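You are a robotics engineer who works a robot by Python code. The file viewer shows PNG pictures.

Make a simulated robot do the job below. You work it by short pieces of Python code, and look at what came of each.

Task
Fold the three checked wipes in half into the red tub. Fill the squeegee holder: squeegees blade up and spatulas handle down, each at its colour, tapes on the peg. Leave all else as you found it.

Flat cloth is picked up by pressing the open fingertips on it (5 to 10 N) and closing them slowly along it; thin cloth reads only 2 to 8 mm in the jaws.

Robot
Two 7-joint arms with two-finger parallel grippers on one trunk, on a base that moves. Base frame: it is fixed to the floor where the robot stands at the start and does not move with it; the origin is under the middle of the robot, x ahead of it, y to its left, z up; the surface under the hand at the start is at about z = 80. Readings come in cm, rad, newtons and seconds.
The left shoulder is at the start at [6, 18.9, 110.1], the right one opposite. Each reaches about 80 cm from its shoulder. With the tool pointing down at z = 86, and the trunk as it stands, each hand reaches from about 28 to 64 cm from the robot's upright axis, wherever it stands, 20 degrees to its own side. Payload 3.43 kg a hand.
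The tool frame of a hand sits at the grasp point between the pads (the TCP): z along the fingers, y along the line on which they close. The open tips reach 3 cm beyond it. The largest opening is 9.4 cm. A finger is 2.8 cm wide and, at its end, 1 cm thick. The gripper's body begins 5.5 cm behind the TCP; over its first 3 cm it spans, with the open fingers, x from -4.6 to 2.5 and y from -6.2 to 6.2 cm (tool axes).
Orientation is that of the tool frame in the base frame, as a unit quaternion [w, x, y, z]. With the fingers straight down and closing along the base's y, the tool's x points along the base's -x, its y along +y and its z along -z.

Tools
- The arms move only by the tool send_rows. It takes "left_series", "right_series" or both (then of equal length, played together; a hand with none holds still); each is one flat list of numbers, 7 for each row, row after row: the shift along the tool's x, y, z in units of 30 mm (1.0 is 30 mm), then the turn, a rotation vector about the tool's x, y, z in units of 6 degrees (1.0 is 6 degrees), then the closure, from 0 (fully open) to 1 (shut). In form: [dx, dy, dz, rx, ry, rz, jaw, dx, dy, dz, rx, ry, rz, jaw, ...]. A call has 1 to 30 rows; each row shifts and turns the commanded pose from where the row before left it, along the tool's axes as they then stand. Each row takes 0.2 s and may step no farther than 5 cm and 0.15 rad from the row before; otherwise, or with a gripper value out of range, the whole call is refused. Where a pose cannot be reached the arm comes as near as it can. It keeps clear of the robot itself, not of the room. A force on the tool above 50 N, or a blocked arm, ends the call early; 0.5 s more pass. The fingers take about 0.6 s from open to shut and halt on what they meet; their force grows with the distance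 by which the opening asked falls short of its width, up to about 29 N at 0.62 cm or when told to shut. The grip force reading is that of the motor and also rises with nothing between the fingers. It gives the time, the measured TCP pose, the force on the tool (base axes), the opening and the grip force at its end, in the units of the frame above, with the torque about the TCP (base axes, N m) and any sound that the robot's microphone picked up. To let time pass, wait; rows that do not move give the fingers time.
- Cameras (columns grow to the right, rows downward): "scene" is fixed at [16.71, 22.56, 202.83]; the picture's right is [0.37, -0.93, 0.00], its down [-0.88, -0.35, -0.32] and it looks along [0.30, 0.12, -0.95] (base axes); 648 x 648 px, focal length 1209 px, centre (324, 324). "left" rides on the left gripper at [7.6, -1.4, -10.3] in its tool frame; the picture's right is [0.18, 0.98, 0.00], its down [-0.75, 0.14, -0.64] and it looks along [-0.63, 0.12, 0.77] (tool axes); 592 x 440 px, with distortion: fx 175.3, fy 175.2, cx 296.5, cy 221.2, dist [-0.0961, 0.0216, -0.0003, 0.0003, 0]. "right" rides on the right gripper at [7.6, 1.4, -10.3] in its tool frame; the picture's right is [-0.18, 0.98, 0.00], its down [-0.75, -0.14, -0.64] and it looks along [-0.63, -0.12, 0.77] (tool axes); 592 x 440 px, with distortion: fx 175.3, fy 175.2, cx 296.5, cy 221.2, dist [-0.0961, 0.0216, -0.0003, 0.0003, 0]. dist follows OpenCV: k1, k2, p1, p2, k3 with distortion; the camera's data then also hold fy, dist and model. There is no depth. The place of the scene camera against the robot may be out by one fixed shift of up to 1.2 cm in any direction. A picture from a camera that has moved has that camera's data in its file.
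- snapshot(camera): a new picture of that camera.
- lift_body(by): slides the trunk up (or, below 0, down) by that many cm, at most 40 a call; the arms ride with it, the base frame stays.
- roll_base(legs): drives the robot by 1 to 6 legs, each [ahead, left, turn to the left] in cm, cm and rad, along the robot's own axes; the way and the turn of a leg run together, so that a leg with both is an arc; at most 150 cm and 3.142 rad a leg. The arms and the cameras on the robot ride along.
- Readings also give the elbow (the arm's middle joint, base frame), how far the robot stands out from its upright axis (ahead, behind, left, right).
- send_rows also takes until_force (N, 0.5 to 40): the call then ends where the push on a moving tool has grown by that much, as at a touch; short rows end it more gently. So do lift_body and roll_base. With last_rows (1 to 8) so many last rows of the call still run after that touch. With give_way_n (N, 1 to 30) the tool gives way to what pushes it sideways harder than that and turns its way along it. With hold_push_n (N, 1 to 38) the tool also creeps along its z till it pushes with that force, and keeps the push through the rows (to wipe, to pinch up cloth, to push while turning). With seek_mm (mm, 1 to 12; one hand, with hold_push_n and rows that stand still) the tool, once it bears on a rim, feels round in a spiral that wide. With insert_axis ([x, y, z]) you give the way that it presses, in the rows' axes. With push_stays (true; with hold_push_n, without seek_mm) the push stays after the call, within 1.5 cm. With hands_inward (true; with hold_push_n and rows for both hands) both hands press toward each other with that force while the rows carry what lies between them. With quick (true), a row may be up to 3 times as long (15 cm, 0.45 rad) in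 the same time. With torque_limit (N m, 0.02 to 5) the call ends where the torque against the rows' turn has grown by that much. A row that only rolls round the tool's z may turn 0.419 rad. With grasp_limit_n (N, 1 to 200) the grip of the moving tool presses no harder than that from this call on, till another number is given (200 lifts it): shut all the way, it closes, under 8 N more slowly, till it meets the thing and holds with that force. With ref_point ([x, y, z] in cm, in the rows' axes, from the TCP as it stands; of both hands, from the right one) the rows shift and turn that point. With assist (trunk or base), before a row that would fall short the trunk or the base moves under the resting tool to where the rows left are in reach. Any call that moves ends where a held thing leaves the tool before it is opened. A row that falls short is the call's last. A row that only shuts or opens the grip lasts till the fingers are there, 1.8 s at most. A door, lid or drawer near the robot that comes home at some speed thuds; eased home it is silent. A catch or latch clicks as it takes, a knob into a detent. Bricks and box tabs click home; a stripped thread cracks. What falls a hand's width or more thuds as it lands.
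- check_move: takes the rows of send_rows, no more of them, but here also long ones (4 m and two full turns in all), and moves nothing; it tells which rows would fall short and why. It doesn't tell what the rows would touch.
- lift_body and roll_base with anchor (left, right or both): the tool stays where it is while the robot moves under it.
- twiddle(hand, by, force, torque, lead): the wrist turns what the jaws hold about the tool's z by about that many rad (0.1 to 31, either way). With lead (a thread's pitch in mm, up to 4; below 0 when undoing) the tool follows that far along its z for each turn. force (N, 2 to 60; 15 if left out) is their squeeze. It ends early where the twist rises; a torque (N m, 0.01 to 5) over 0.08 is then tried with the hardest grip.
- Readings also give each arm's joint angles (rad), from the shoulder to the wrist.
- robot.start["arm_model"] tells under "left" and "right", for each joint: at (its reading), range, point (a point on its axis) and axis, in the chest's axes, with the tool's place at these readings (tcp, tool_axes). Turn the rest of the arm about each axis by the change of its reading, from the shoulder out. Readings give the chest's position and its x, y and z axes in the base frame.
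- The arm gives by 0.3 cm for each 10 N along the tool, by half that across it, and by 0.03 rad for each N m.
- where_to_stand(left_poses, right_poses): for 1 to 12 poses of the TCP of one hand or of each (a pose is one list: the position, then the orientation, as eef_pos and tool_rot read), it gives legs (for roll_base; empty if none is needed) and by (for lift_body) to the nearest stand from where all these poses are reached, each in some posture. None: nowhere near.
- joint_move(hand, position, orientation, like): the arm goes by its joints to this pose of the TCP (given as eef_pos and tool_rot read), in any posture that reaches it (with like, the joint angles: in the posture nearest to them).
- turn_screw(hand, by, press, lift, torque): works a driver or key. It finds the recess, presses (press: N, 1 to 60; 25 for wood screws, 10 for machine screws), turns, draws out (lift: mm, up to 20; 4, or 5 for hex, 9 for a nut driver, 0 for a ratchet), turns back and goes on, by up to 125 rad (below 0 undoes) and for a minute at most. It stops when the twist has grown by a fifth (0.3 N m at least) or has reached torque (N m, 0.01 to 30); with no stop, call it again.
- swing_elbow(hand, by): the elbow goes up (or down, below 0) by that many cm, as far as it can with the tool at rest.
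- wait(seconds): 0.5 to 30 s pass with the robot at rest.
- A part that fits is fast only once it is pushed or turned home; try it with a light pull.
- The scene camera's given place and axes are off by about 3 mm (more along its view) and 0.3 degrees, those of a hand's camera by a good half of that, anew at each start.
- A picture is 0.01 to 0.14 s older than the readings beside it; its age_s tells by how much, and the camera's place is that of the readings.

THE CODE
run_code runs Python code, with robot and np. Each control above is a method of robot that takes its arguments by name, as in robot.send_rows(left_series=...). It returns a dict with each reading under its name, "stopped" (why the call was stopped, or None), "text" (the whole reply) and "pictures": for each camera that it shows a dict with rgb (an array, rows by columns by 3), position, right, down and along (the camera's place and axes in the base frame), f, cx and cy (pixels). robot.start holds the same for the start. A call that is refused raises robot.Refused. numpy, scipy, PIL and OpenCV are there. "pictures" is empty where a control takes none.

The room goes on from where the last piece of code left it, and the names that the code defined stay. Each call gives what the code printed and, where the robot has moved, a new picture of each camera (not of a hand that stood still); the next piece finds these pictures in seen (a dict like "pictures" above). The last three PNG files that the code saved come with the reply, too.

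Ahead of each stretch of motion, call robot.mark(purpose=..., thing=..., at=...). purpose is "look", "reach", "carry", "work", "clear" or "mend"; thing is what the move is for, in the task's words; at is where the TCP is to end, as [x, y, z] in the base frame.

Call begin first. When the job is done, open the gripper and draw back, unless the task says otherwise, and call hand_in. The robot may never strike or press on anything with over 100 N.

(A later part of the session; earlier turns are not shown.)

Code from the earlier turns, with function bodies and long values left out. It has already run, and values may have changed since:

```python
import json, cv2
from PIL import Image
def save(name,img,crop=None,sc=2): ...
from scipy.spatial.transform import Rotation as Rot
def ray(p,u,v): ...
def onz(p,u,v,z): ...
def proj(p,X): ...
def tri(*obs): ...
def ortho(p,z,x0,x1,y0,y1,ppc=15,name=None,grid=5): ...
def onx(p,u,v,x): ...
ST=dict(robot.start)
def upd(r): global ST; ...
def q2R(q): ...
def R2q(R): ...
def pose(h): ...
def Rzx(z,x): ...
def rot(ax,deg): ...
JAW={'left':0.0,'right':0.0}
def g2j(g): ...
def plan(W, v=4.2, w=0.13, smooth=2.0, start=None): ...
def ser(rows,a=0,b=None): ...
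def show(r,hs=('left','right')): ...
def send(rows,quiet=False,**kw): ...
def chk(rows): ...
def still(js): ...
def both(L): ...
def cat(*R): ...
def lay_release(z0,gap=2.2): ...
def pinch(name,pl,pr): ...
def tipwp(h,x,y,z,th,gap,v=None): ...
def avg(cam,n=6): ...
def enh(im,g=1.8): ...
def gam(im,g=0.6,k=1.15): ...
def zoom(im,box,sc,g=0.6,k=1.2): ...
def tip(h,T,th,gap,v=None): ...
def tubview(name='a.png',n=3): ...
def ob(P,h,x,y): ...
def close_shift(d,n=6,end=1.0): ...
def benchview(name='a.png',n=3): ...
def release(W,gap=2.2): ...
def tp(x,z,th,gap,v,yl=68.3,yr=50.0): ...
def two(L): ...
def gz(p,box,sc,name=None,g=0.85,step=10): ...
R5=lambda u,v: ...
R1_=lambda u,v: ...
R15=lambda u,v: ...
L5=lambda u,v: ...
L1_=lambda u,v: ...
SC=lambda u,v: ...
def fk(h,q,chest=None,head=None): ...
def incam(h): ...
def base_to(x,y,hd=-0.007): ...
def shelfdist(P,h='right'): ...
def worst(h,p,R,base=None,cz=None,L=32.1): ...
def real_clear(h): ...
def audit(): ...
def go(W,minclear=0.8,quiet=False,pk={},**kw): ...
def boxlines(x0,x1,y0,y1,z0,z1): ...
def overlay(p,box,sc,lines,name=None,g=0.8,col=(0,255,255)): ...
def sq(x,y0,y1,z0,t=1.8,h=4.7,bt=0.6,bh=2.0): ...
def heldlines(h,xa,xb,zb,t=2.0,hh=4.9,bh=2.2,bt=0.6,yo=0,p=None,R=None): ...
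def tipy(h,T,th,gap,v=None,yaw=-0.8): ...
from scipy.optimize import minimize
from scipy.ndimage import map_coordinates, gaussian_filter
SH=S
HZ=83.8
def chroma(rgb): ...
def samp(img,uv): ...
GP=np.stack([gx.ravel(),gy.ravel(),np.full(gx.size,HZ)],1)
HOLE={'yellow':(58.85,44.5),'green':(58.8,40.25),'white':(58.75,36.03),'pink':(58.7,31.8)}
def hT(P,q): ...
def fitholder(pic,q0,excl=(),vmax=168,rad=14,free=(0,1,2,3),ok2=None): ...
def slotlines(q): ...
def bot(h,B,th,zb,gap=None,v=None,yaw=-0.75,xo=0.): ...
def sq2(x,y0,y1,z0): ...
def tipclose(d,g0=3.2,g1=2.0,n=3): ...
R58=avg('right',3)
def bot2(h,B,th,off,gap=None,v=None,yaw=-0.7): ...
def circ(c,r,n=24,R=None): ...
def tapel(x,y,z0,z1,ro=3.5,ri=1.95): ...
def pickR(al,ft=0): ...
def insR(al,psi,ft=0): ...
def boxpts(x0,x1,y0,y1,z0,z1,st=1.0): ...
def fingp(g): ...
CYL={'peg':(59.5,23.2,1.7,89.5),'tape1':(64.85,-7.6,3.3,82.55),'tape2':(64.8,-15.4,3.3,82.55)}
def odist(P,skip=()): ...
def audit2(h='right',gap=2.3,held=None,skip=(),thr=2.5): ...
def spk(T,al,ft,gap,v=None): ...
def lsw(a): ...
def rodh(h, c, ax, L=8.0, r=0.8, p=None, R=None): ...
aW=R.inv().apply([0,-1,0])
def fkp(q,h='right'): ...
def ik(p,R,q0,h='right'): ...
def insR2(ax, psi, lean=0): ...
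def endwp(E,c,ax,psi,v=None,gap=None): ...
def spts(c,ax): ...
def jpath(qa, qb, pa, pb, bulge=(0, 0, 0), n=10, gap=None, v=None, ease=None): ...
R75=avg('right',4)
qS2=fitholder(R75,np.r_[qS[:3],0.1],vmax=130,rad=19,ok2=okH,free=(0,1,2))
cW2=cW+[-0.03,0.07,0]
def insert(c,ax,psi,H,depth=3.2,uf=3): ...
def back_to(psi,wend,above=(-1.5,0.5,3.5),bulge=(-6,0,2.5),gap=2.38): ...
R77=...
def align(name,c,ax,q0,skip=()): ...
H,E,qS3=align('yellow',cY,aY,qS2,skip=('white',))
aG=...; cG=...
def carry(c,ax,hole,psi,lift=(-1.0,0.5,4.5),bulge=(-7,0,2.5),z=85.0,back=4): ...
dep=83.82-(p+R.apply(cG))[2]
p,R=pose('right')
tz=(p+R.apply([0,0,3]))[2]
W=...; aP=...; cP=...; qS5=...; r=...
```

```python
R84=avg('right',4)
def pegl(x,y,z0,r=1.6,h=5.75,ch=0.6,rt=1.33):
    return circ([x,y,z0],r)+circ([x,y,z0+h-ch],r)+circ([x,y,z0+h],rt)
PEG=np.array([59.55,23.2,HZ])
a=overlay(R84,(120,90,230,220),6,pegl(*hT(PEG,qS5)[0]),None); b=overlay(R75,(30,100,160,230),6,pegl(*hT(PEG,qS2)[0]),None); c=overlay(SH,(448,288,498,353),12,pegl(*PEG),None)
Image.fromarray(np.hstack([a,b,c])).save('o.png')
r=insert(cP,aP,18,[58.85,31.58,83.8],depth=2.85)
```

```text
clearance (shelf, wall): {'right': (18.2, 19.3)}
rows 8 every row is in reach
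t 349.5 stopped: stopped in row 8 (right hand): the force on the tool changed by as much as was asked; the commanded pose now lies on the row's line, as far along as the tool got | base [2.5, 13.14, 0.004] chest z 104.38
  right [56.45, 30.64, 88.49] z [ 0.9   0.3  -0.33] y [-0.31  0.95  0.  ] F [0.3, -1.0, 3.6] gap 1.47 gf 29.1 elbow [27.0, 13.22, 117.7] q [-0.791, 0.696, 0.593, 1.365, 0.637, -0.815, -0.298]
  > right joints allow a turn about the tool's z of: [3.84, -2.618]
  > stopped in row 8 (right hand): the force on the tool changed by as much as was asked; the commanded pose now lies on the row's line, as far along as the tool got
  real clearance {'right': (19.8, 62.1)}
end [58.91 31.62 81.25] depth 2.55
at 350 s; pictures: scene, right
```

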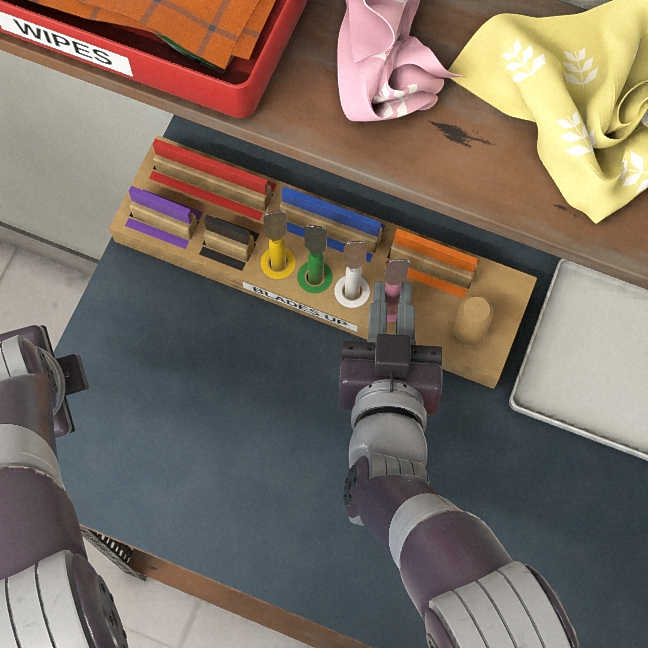

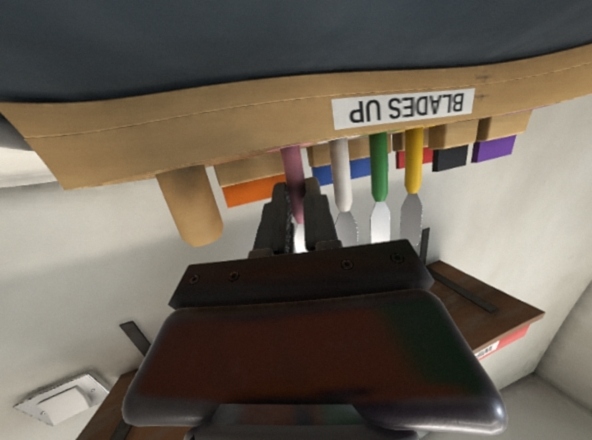

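View o.png

```text
The path o.png is not an absolute path, it should start with `/`. Maybe you meant /o.png?
```

```python
Image.fromarray(np.hstack([a,b,c])).save('peg.png')
```

```text
at 350 s; pictures: none, as the robot has not moved
```

```python
Image.fromarray(np.hstack([a,b,c])).resize((1734,663),Image.LANCZOS).save('peg2.png')
```

```text
at 350 s; pictures: peg2.png
```

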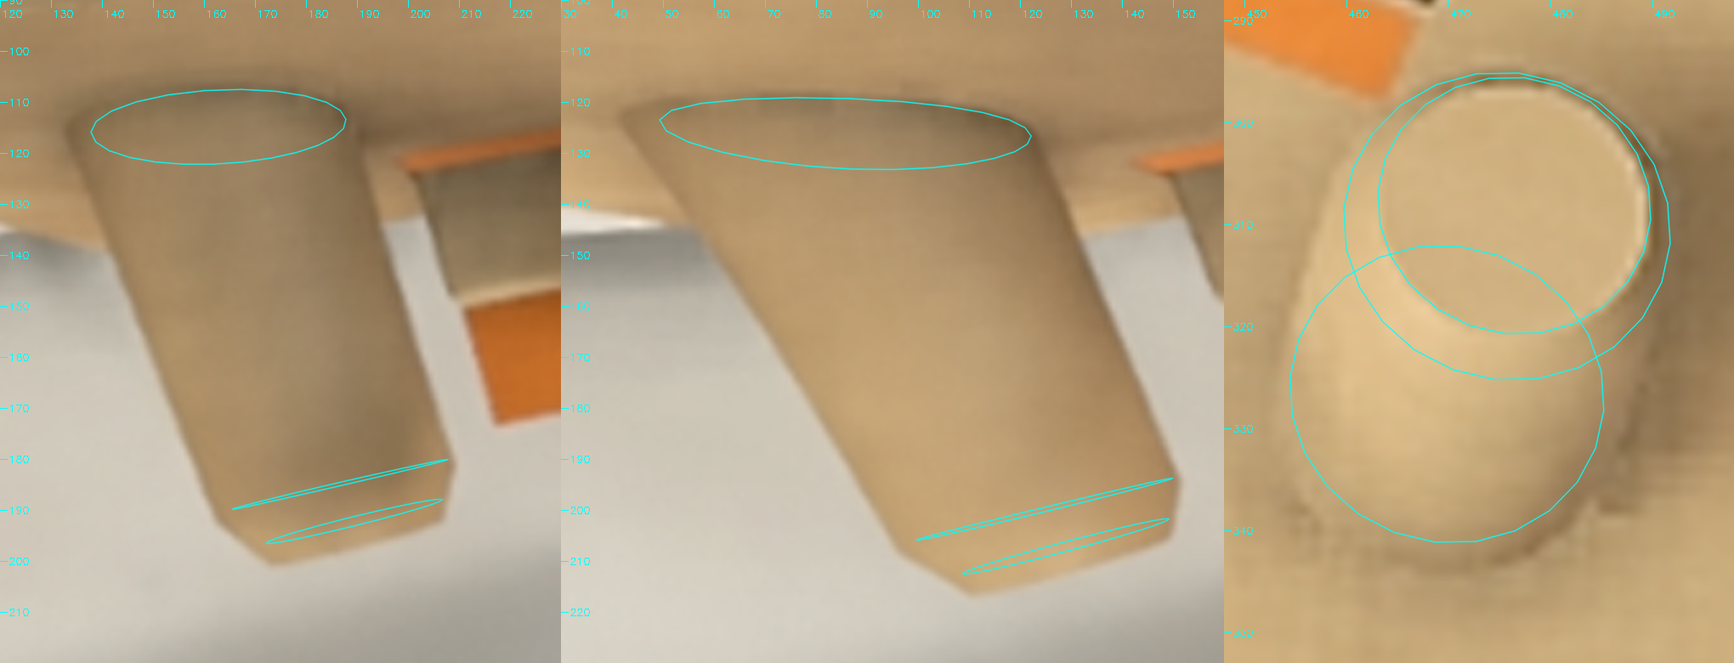

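```python
def pegl(x,y,z0,r=1.75,h=6.05,ch=0.8,rt=1.3):
    return circ([x,y,z0],r)+circ([x,y,z0+h-ch],r)+circ([x,y,z0+h],rt)
PEG=np.array([59.42,23.16,HZ])
a=overlay(R84,(120,90,230,220),5,pegl(*hT(PEG,qS5)[0]),None); b=overlay(R75,(30,100,160,230),5,pegl(*hT(PEG,qS2)[0]),None); c=overlay(SH,(448,288,498,353),10,pegl(*PEG),None)
Image.fromarray(np.hstack([a,b,c])).save('peg2.png')
CYL['peg']=(59.45,23.15,1.8,89.9); CYL['sp_pink']=(58.75,31.7,1.15,96.8)
def tapeR(psi,be): return rot('z',psi)*rot('y',-(90-be))*Rot.from_matrix(np.array([[-1,0,0],[0,1,0],[0,0,-1.]]))
def tpk(C,psi,be,gap,v=None,fw=0.6):
    # C: point on the tape's axis at the height of the fingertips' centre
    R=tapeR(psi,be); d=np.array([np.cos(np.radians(psi)),np.sin(np.radians(psi)),0])
    w=(np.array(C,float)+fw*d-3*R.apply([0,0,1]),R,gap); return w+((v,) if v else ())
p,R=pose('right'); d=np.array([np.cos(np.radians(18)),np.sin(np.radians(18)),0])
p0=p-2.2*d+[0,0,0.5]; p1=p-6*d+[0,0,2.5]
wend=tpk([64.85,-7.6,84.6],-40,58,7.5,1.8); p2=wend[0]+[-2,2,3]
qa,e1=ik(p1,R,np.array(ST['right_joint angles'])); qb,e2=ik(p2,wend[1],np.array([-0.2,0.6,0.3,1.3,-1.0,0.6,1.4])); print(qa.round(2),e1,qb.round(2),e2)
J=jpath(qa,qb,p1,p2,(-7,0,2.5),gap=2.38); J=[(a_,b_,2.38+(7.5-2.38)*np.clip((i-3)/5,0,1)) for i,(a_,b_,g_) in enumerate(J)]; J[-1]=(p2,wend[1],7.5)
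W={'right':[(p0,R,2.38,1.5),(p1,R,2.38,3.0)]+J+[wend]}
sv=JAW['right']; JAW['right']=g2j(2.38); rows=plan(W); JAW['right']=sv
audit(); res=audit2(gap=2.38); res=audit2(gap=7.5); c=chk(rows)
```

```text
[-0.87  0.61  0.45  1.73  0.65 -0.95 -0.22] 0.0 [-0.16  0.61  0.34  1.39 -0.83  0.58  1.52] 0.0
clearance (shelf, wall): {'right': (4.8, 5.6)}
near: {('fing', 'sp_white'): (1.13, 0), ('fing', 'sp_pink'): (0.0, 0), ('fing', 'tape1'): (1.33, 19)}
near: {('fing', 'peg'): (0.84, 0), ('fing', 'sp_white'): (0.0, 0), ('fing', 'sp_pink'): (2.32, 0), ('fing', 'tape1'): (1.42, 19), ('fing', 'tape2'): (2.41, 19)}
rows 20 every row is in reach
at 350 s; pictures: scene, peg2.png
```

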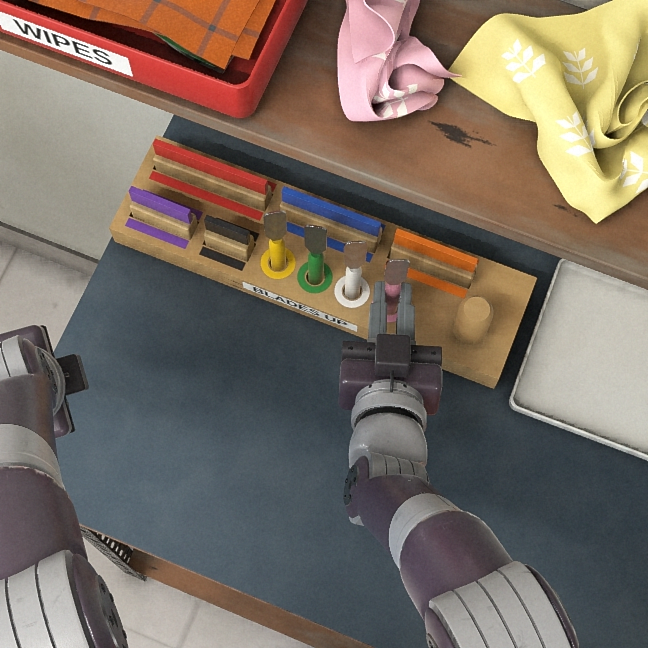

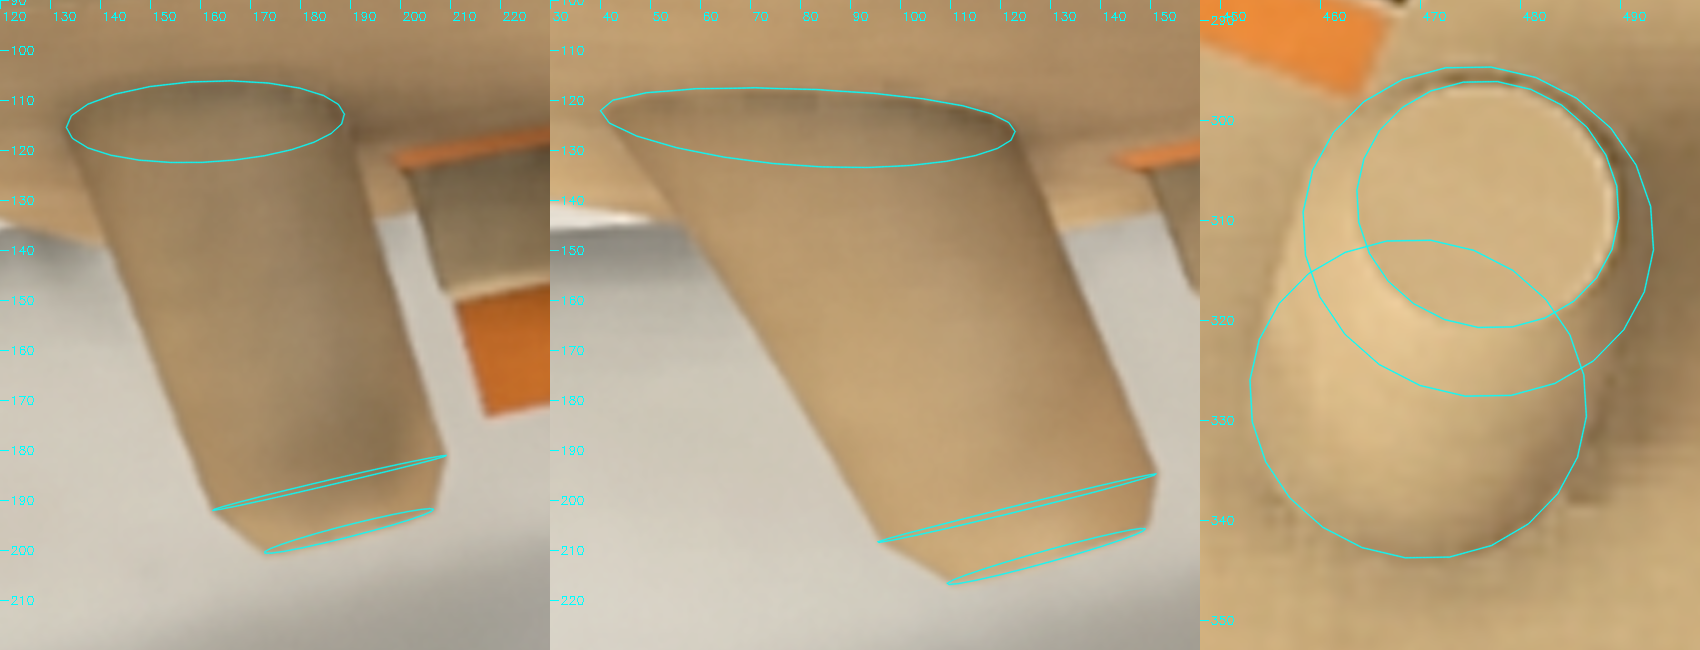

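```python
robot.mark(purpose='clear',thing='pink spatula',at=[50.8,28.8,91])
r=send({'right':still([g2j(2.38)]*3)},quiet=True)
robot.mark(purpose='reach',thing='tape',at=[64.1,-7,83.7])
r=go(W)
if r:
    R85=avg('right',4)
    ln=tapel(64.85,-7.6,80.12,82.52,3.3,1.8)+tapel(64.8,-15.4,80.12,82.52,3.3,1.8)
    a=overlay(R85,(180,80,400,270),4,ln,None); Image.fromarray(np.hstack([a,gz(R85,(180,80,400,270),4)])).save('o.png')
```

```text
clearance (shelf, wall): {'right': (4.8, 5.6)}
rows 20 every row is in reach
t 355.4 stopped: None | base [2.5, 13.14, 0.004] chest z 104.04
  right [64.08, -7.05, 87.22] z [ 0.4  -0.34 -0.85] y [ 0.64  0.77 -0.  ] F [-0.8, 0.8, 1.2] gap 7.57 gf 0.0 elbow [32.71, -2.8, 119.21] q [-0.112, 0.545, 0.714, 1.0, -0.733, 0.611, 1.367]
  > right joints allow a turn about the tool's z of: [1.745, -4.538]
  real clearance {'right': (6.6, 39.4)}
at 355 s; pictures: scene, right, o.png
```

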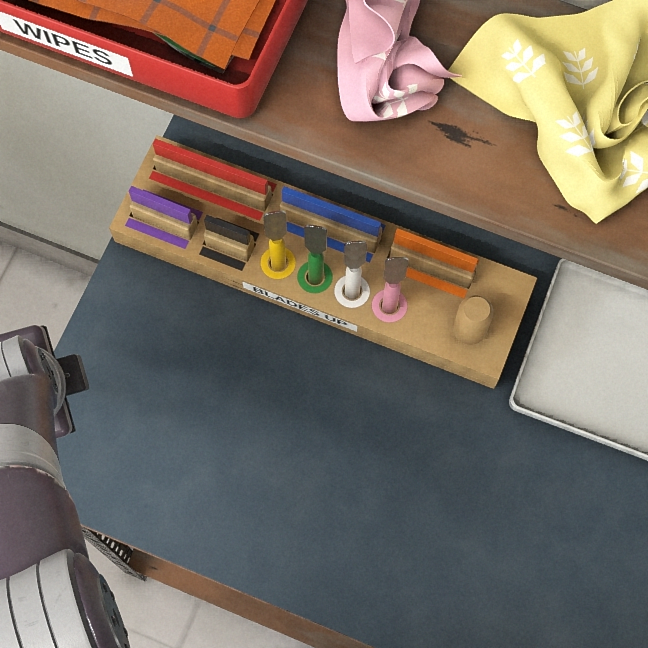

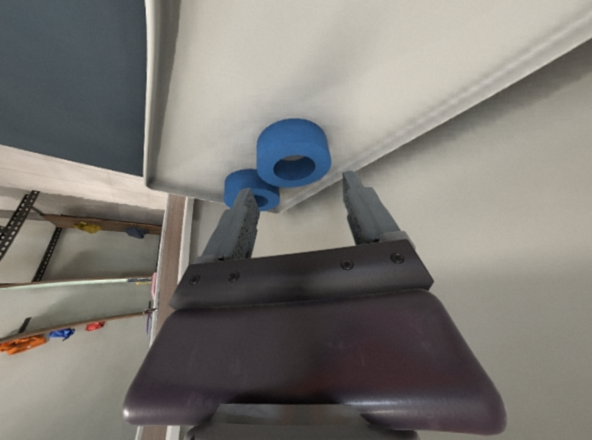

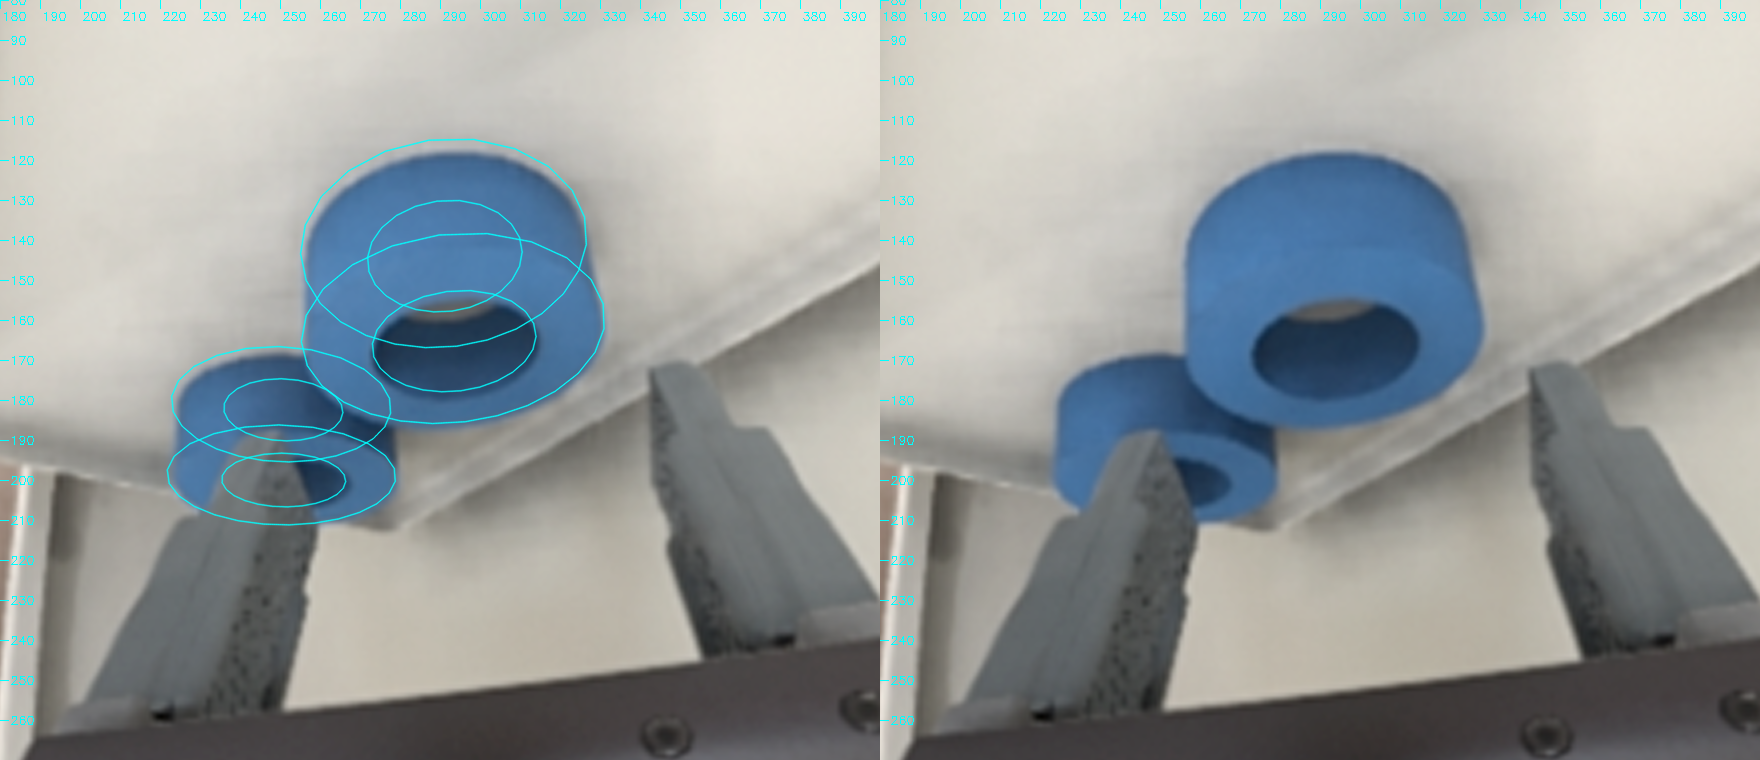

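```python
def tapemasks(pic,C,Rt,ro,ri,h,box,ss=4):
    x0,y0,x1,y1=box; a=np.linspace(0,2*np.pi,72,endpoint=False)
    def ring(r,z): return np.round(((proj(pic,C+Rt.apply(np.c_[r*np.cos(a),r*np.sin(a),np.full(72,z)]))-[x0,y0]+0.5)*ss-0.5)*16).astype(np.int32)
    def fill(P):
        m=np.zeros(((y1-y0)*ss,(x1-x0)*ss),'u1'); cv2.fillConvexPoly(m,cv2.convexHull(P),255,8,4); return m>0
    O=fill(np.vstack([ring(ro,0),ring(ro,h)])); T=fill(ring(ri,h)); B=fill(ring(ri,0))
    ds=lambda m: gaussian_filter(m.reshape(y1-y0,ss,x1-x0,ss).mean((1,3)),0.6)
    return ds(O&~T),ds(T&~B),ds(T&B)
def fittape(pic,x0,box,excl=(),free=(0,1,2,3,4),Rt=Rot.identity(),base=None):
    bx=pic['rgb'][box[1]:box[3],box[0]:box[2]].astype(float); Wt=np.ones(bx.shape[:2],bool)
    for (a,b,c,d) in excl: Wt[max(b-box[1],0):max(d-box[1],0),max(a-box[0],0):max(c-box[0],0)]=False
    blue=np.clip(((bx[...,2]-bx[...,0])/(bx[...,2]+bx[...,0]+1)+0.02)/0.36,0,1); lum=bx[...,2]
    x0=np.array(x0,float); m1,m2,m3=tapemasks(pic,x0[:3],Rt,x0[3],x0[4],x0[5],box)
    lo=np.median(lum[m2>0.9]); hi=np.percentile(lum[m1>0.9],30); dark=np.clip((hi-lum)/(hi-lo),0,1)
    from scipy.ndimage import binary_dilation
    inner=binary_dilation((m2+m3)>0.5,iterations=5)
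    def cost(z):
        x=x0.copy(); x[list(free)]=z; m1,m2,m3=tapemasks(pic,x[:3],rot('x',x[6])*rot('y',x[7])*Rt,x[3],x[4],x[5],box)
        return (((m1+m2-blue)**2)[Wt]).sum()+(((m2-dark)**2*(1-m3))[Wt&inner]).sum()
    z=x0[list(free)]
    for s in(0.2,0.08):
        st=np.array([s*(10 if i>5 else 1) for i in free]); r=minimize(cost,z,method='Nelder-Mead',options=dict(initial_simplex=np.vstack([z,z+np.diag(st)]),xatol=5e-3,fatol=0.05)); z=r.x
    x=x0.copy(); x[list(free)]=z; print('tape fit',x.round(2),round(r.fun,1)); return x
t1=fittape(R85,[64.9,-7.7,80.2,3.25,1.85,2.4,0,0],(248,108,338,194),excl=[(240,164,284,200)],free=(0,1,3,4,5))
t1b=fittape(R77,[64.9,-7.7,80.12,3.25,1.85,2.4,0,0],(340,114,434,203),free=(0,1,3,4,5))
t1c=fittape(R58,[64.9,-7.7,80.12,3.25,1.85,2.4,0,0],(300,76,408,186),excl=[(290,172,325,200)],free=(0,1,3,4,5))
overlay(R85,(240,100,350,200),8,tapel(t1[0],t1[1],t1[2],t1[2]+t1[5],t1[3],t1[4]),'o.png');
```

```text
tape fit [65.   -7.74 80.2   3.26  1.82  2.39  0.    0.  ] 33.1
tape fit [64.98 -7.83 80.12  3.28  1.84  2.36  0.    0.  ] 128.7
tape fit [64.8  -7.67 80.12  3.25  1.81  2.57  0.    0.  ] 258.2
at 355 s; pictures: o.png
```

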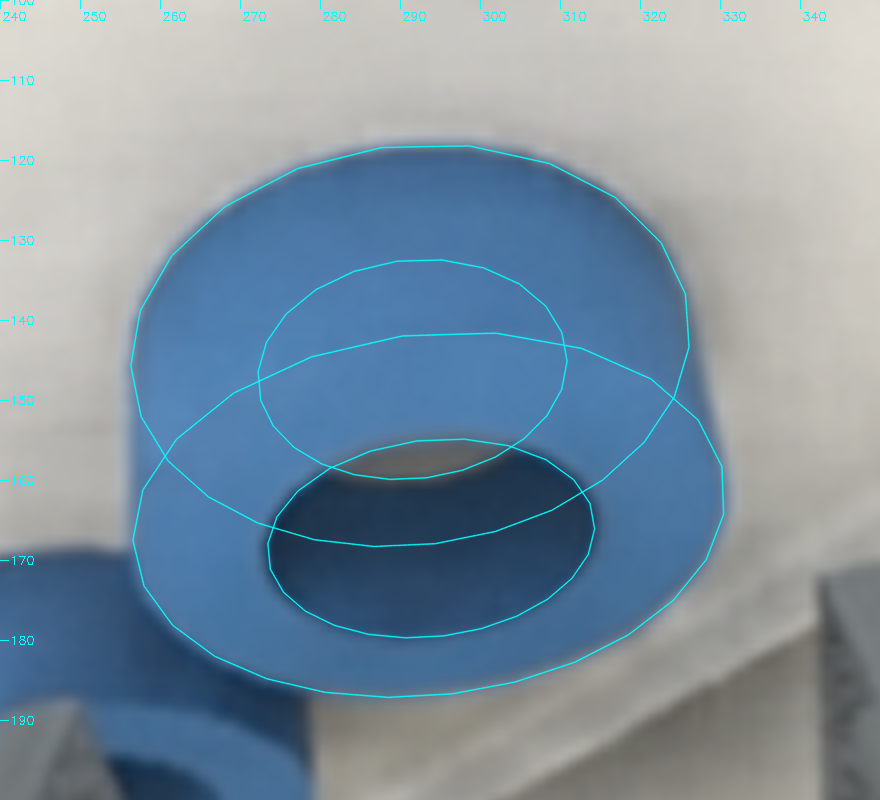

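```python
CYL['tape1']=(64.92,-7.84,3.27,82.55); CYL['tape2']=(64.8,-15.6,3.27,82.55)
W={'right':[tpk([64.92,-7.84,83.2],-41,58,None,1.2),tpk([64.92,-7.84,81.25],-42,58,None,0.9)]}
rows=plan(W); audit2(gap=7.57)
r=go(W,until_force=4,pk=dict(smooth=1.5))
if r and not r['stopped']:
    r=send({'right':still([1.0]*2)},grasp_limit_n=18)
    R86=avg('right',4); gz(R86,(200,90,400,270),5,'o.png')
```

```text
near: {('fing', 'tape1'): (0.51, 2), ('fing', 'tape2'): (0.24, 4), ('fing', 'bench'): (0.83, 5)}
clearance (shelf, wall): {'right': (5.2, 5.4)}
rows 5 every row is in reach
t 357.3 stopped: None | base [2.5, 13.14, 0.004] chest z 104.04
  right [64.23, -7.1, 83.73] z [ 0.4  -0.36 -0.84] y [ 0.67  0.74 -0.  ] F [-1.0, 0.7, 0.9] gap 7.57 gf 0.1 elbow [33.71, -2.51, 116.71] q [-0.119, 0.62, 0.75, 0.937, -0.805, 0.6, 1.482]
  > right joints allow a turn about the tool's z of: [1.745, -4.712]
  real clearance {'right': (8.5, 42.2)}
t 358.2 stopped: None | base [2.5, 13.14, 0.004] chest z 104.04
  right [64.21, -7.06, 83.76] z [ 0.4  -0.36 -0.84] y [0.67 0.74 0.  ] F [-0.6, 0.8, 1.2] gap 6.37 gf 15.6 elbow [33.7, -2.53, 116.81] q [-0.12, 0.613, 0.757, 0.937, -0.813, 0.593, 1.492]
  > right joints allow a turn about the tool's z of: [1.745, -4.712]
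at 358 s; pictures: scene, right, o.png
```

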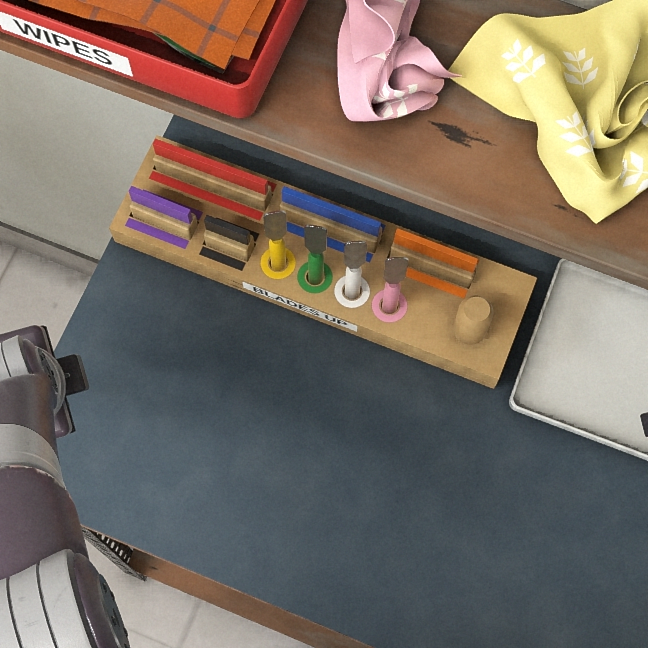

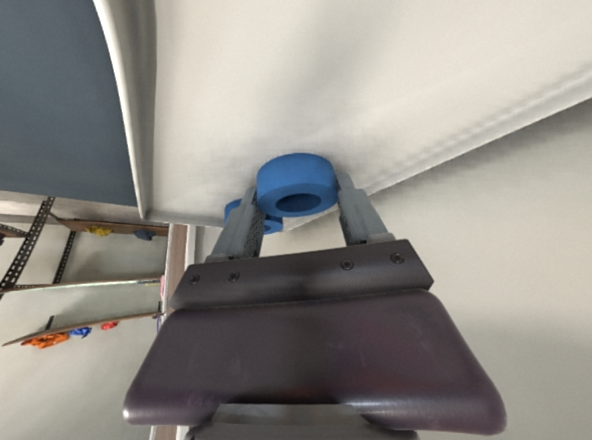

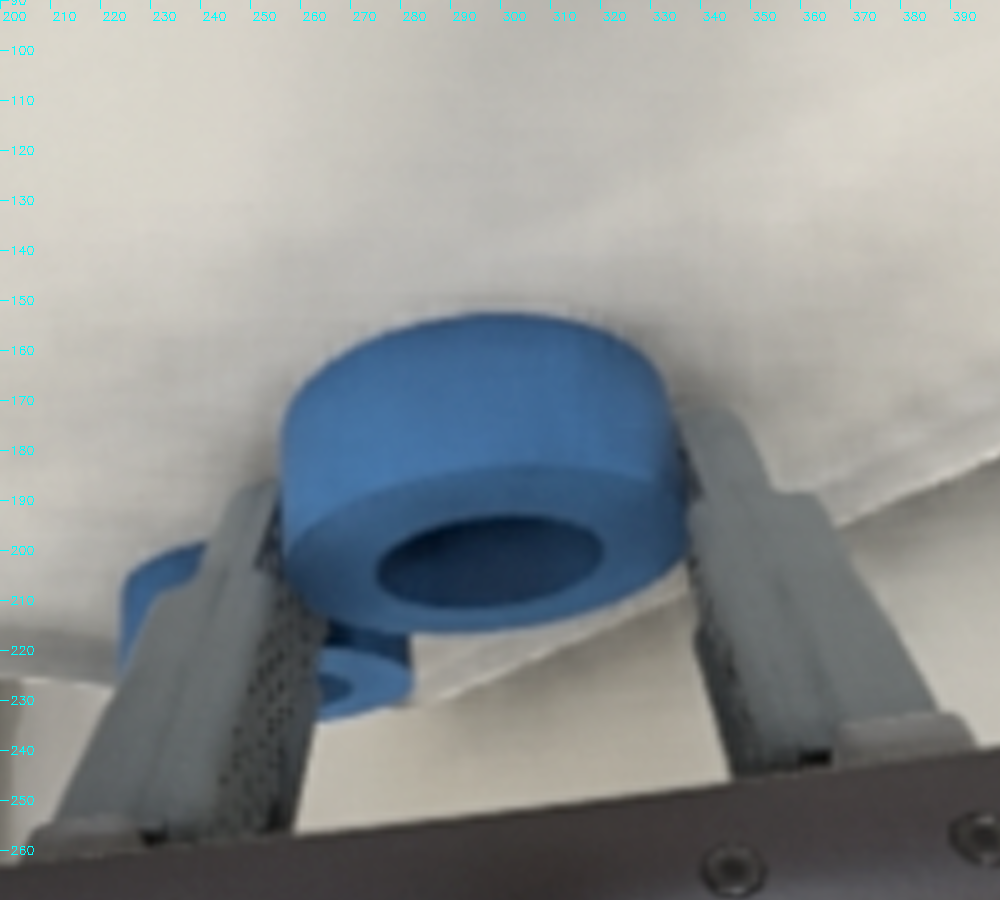

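```python
def tapewp(B,psi,c,v=None,be=58,gap=None):
    R=tapeR(psi,be); w=(np.array(B,float)-R.apply(c),R,gap); return w+((v,) if v else ())
def tapepts(c,be=58):
    Ri=tapeR(0,be).inv(); a=np.linspace(0,2*np.pi,24,endpoint=False)
    return np.vstack([c+Ri.apply(np.c_[3.27*np.cos(a),3.27*np.sin(a),np.full(24,z)]) for z in(0,2.4)])
t=fittape(R86,[65.0,-7.74,80.2,3.26,1.82,2.39,0,0],(250,145,345,224),excl=[(250,212,290,224)],free=(0,1,2))
p,R=pose('right'); cT=R.inv().apply(t[:3]-p); print(cT)
W={'right':[tapewp([64.7,-7.5,82.6],-42,cT,1.5),tapewp([62.5,-4,86.5],-35,cT,3.0),tapewp([59,13.5,91.2],0,cT),tapewp([59.5,23.05,90.9],12,cT,3.0)]}
rows=plan(W); res=audit2(gap=6.4,held=tapepts(cT),skip=('tape1',))
robot.mark(purpose='carry',thing='tape',at=[float(x) for x in W['right'][-1][0].round(1)])
if all(v[0]>0.8 or v[1]<3 for v in res.values()):
    r=go(W)
    if r:
        R87=avg('right',4); S87=avg('scene',3)
        Image.fromarray(np.hstack([gz(R87,(200,40,440,260),4),gz(S87,(420,250,530,360),8)])).save('o.png')
```

```text
tape fit [64.99 -7.67 80.25  3.26  1.82  2.39  0.    0.  ] 65.3
[1.06 0.06 3.49]
near: {('fing', 'bench'): (1.17, 0), ('fing', 'tape2'): (0.6, 0), ('fing', 'peg'): (1.35, 11), ('held', 'bench'): (0.89, 0), ('held', 'tape2'): (1.43, 0), ('held', 'peg'): (1.09, 11)}
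clearance (shelf, wall): {'right': (5.4, 5.5)}
rows 14 every row is in reach
t 362.0 stopped: None | base [2.5, 13.14, 0.004] chest z 104.02
  right [58.66, 22.68, 94.47] z [ 0.51  0.11 -0.85] y [-0.2   0.98  0.01] F [-0.1, -0.5, 0.9] gap 6.37 gf 15.6 elbow [27.4, 6.69, 123.59] q [-0.576, 0.476, 0.538, 1.124, -0.391, 0.515, 0.668]
  > right joints allow a turn about the tool's z of: [2.443, -3.665]
  real clearance {'right': (5.9, 32.5)}
at 362 s; pictures: scene, right, o.png
```

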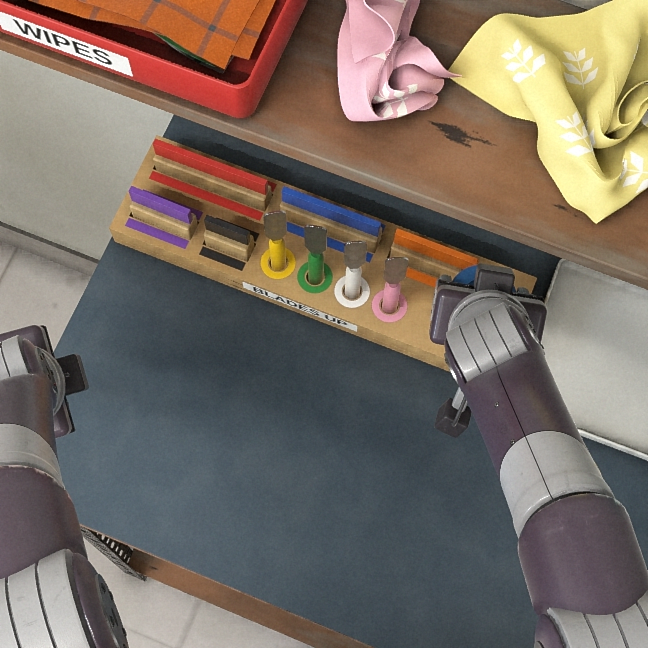

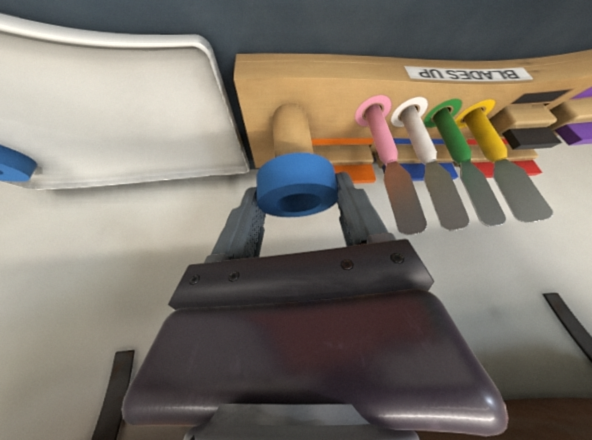

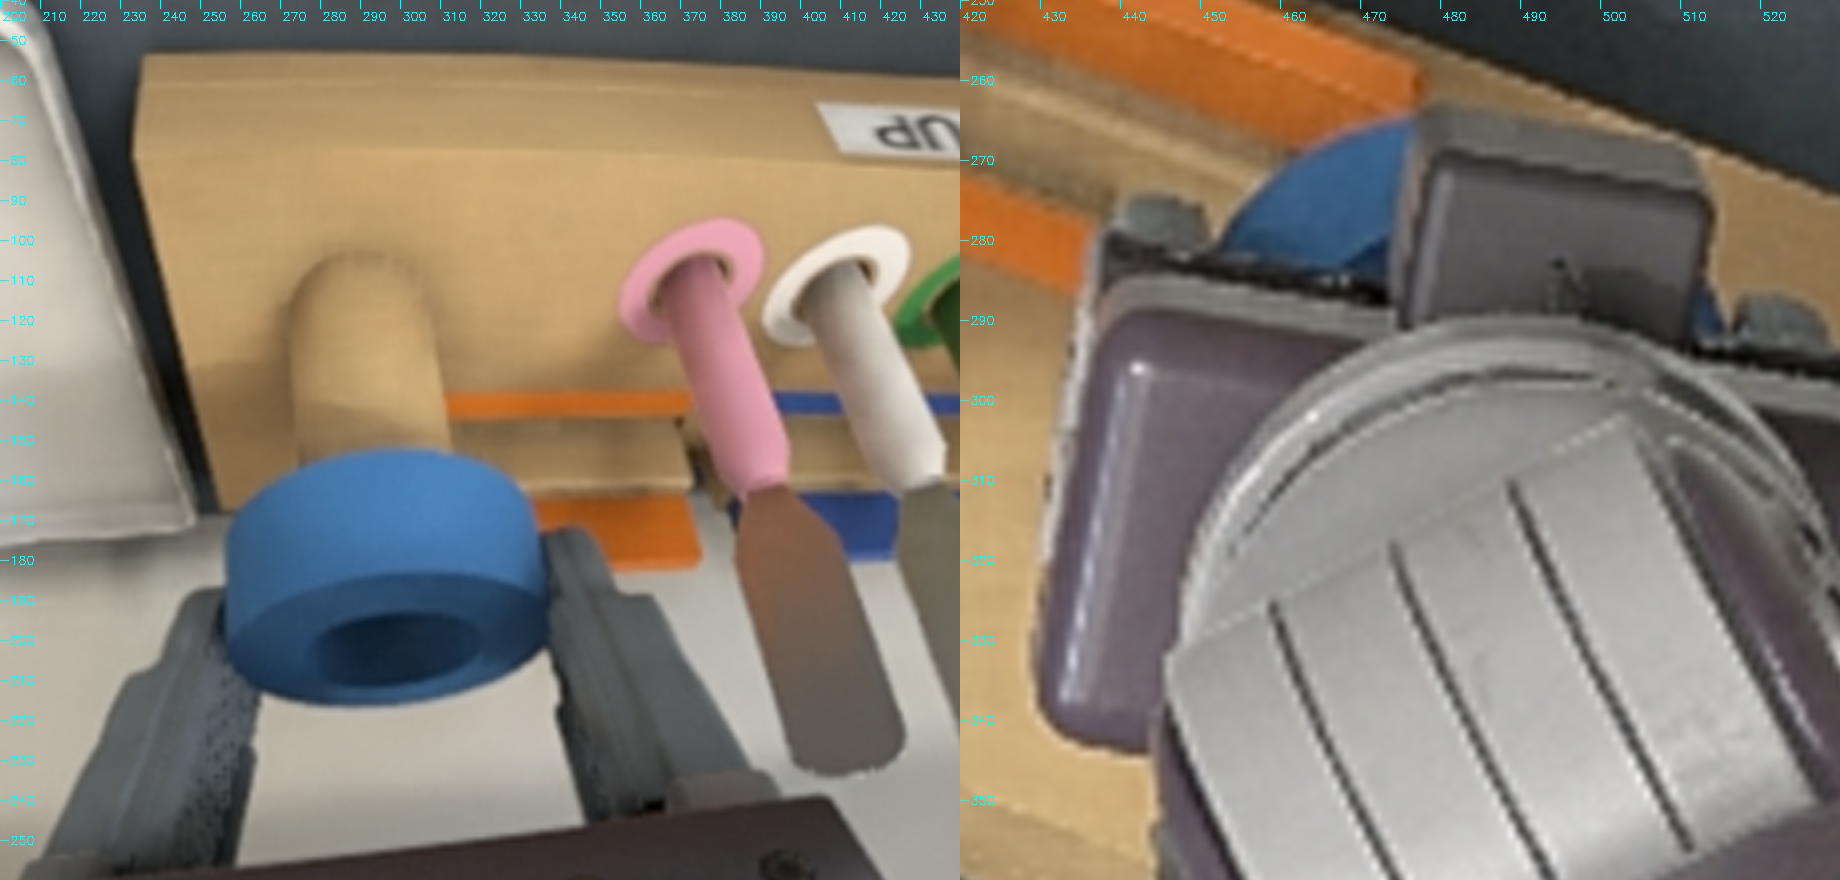

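```python
def vismask(cam,cyl):
    m=GP[:,0]<63.4
    for (x,y,r,zt) in cyl:
        for z in np.arange(HZ,zt,0.4):
            t=(z-HZ)/(cam[2]-HZ); P=GP[:,:2]+t*(cam[:2]-GP[:,:2]); m&=np.hypot(P[:,0]-x,P[:,1]-y)>r
    return m&(GP[:,1]<46.8)
def pegalign(Rp,c,q0,Sp=None,extra=()):
    m=vismask(Rp['position'],[(x,y,1.1,93) for x,y in HOLE.values()]+[(59.42,23.16,2.1,90)]+list(extra))
    q=fitholder(Rp,q0,vmax=150,rad=26,ok2=m,free=(0,1,2))
    p,R=pose('right'); B=p+R.apply(c)
    t=fittape(Rp,[*B,3.26,1.82,2.39,0,0],(250,145,345,224),excl=[(245,185,256,224),(260,213,270,224),(338,165,350,224)],free=(0,1,2,6,7))
    P=hT(PEG,q)[0]; print('peg',P,'tape',B,t[:3],'need',P-B,P-t[:3])
    overlay(Rp,(230,80,470,225),6,pegl(*P)+slotlines(q)[20:]+tapel(B[0],B[1],B[2],B[2]+2.39,3.26,1.82),'o.png')
    return P,B,t,q
P,B,t,qT=pegalign(R87,cT,np.array([0.1,-0.1,0,0.1]))
overlay(S87,(420,250,530,360),8,circ([59.42,23.16,HZ+B[2]-P[2]+2.39],3.26)+circ([59.42,23.16,HZ+B[2]-P[2]+2.39],1.82),'s.png');
```

```text
holder fit [ 0.18 -0.01 -0.13  0.1 ] ncc 0.989 n 6399
tape fit [59.57 22.99 90.9   3.26  1.82  2.39 -0.43  2.06] 92.3
peg [59.63 23.14 83.67] tape [59.55 22.95 90.94] [59.57 22.99 90.9 ] need [ 0.08  0.19 -7.27] [ 0.07  0.15 -7.23]
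at 362 s; pictures: o.png, s.png
```

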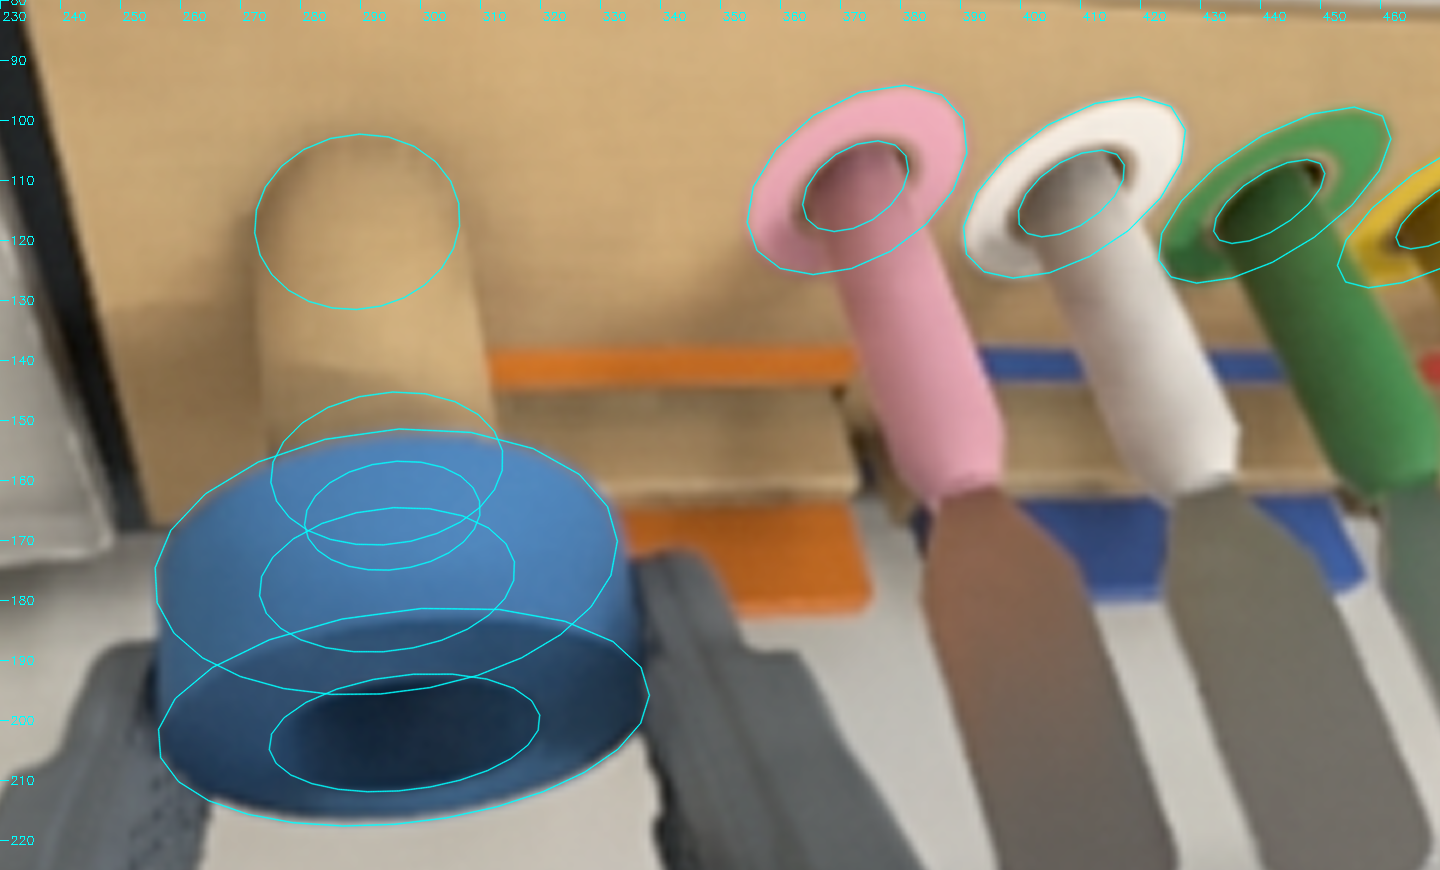

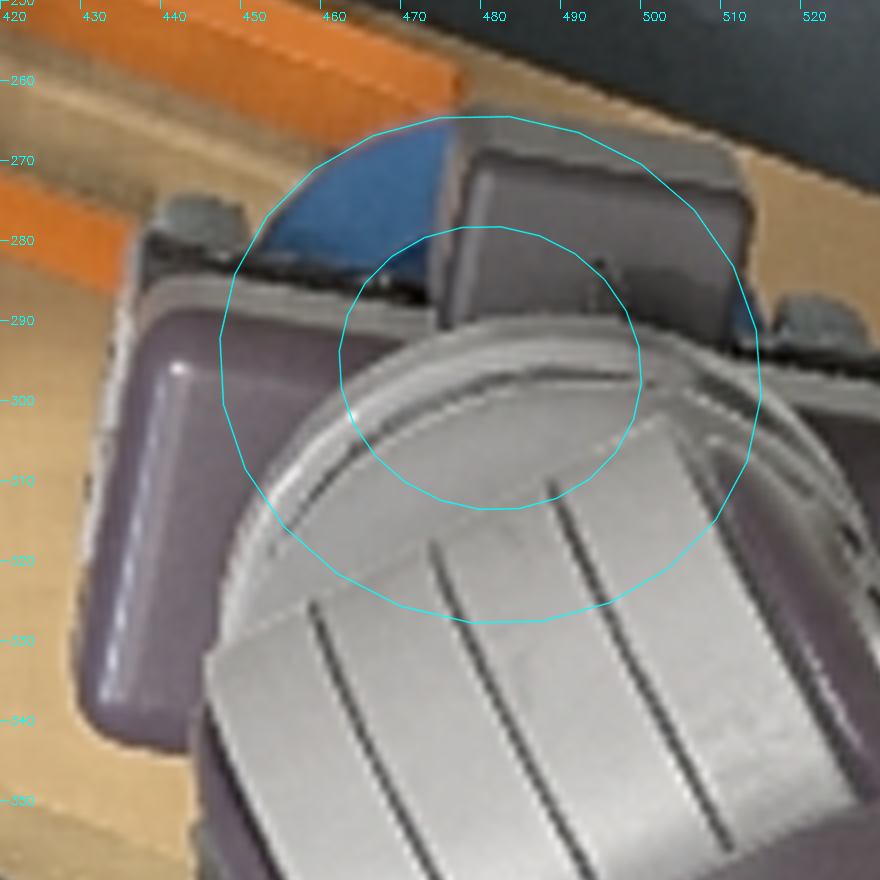

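```python
W={'right':[tapewp([59.62,23.12,89.9],12,cT,0.7),tapewp([59.62,23.12,88.4],12,cT,0.5),tapewp([59.62,23.12,83.55],12,cT,0.8)]}
rows=plan(W); res=audit2(gap=6.4,skip=('tape1',))
robot.mark(purpose='carry',thing='tape',at=[float(x) for x in W['right'][-1][0].round(1)])
r=go(W,until_force=5,pk=dict(smooth=1.0))
p,R=pose('right'); print('tape bottom',p+R.apply(cT))
R88=avg('right',3); gz(R88,(200,90,400,260),5,'o.png');
```

```text
near: {('body', 'sp_pink'): (2.31, 12), ('fing', 'peg'): (1.27, 3), ('fing', 'holder'): (0.11, 12)}
clearance (shelf, wall): {'right': (6.1, 13.1)}
rows 12 every row is in reach
t 365.9 stopped: stopped in row 12 (right hand): the force on the tool changed by as much as was asked; the commanded pose now lies on the row's line, as far along as the tool got | base [2.5, 13.14, 0.004] chest z 104.01
  right [58.72, 22.82, 87.33] z [ 0.52  0.11 -0.84] y [-0.21  0.98 -0.  ] F [-1.0, -0.5, 2.0] gap 6.37 gf 15.4 elbow [28.9, 7.91, 119.82] q [-0.581, 0.56, 0.653, 1.072, -0.562, 0.377, 0.848]
  > right joints allow a turn about the tool's z of: [2.269, -4.014]
  > stopped in row 12 (right hand): the force on the tool changed by as much as was asked; the commanded pose now lies on the row's line, as far along as the tool got
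  real clearance {'right': (11.0, 40.9)}
tape bottom [59.66 23.08 83.81]
at 366 s; pictures: scene, right, o.png
```

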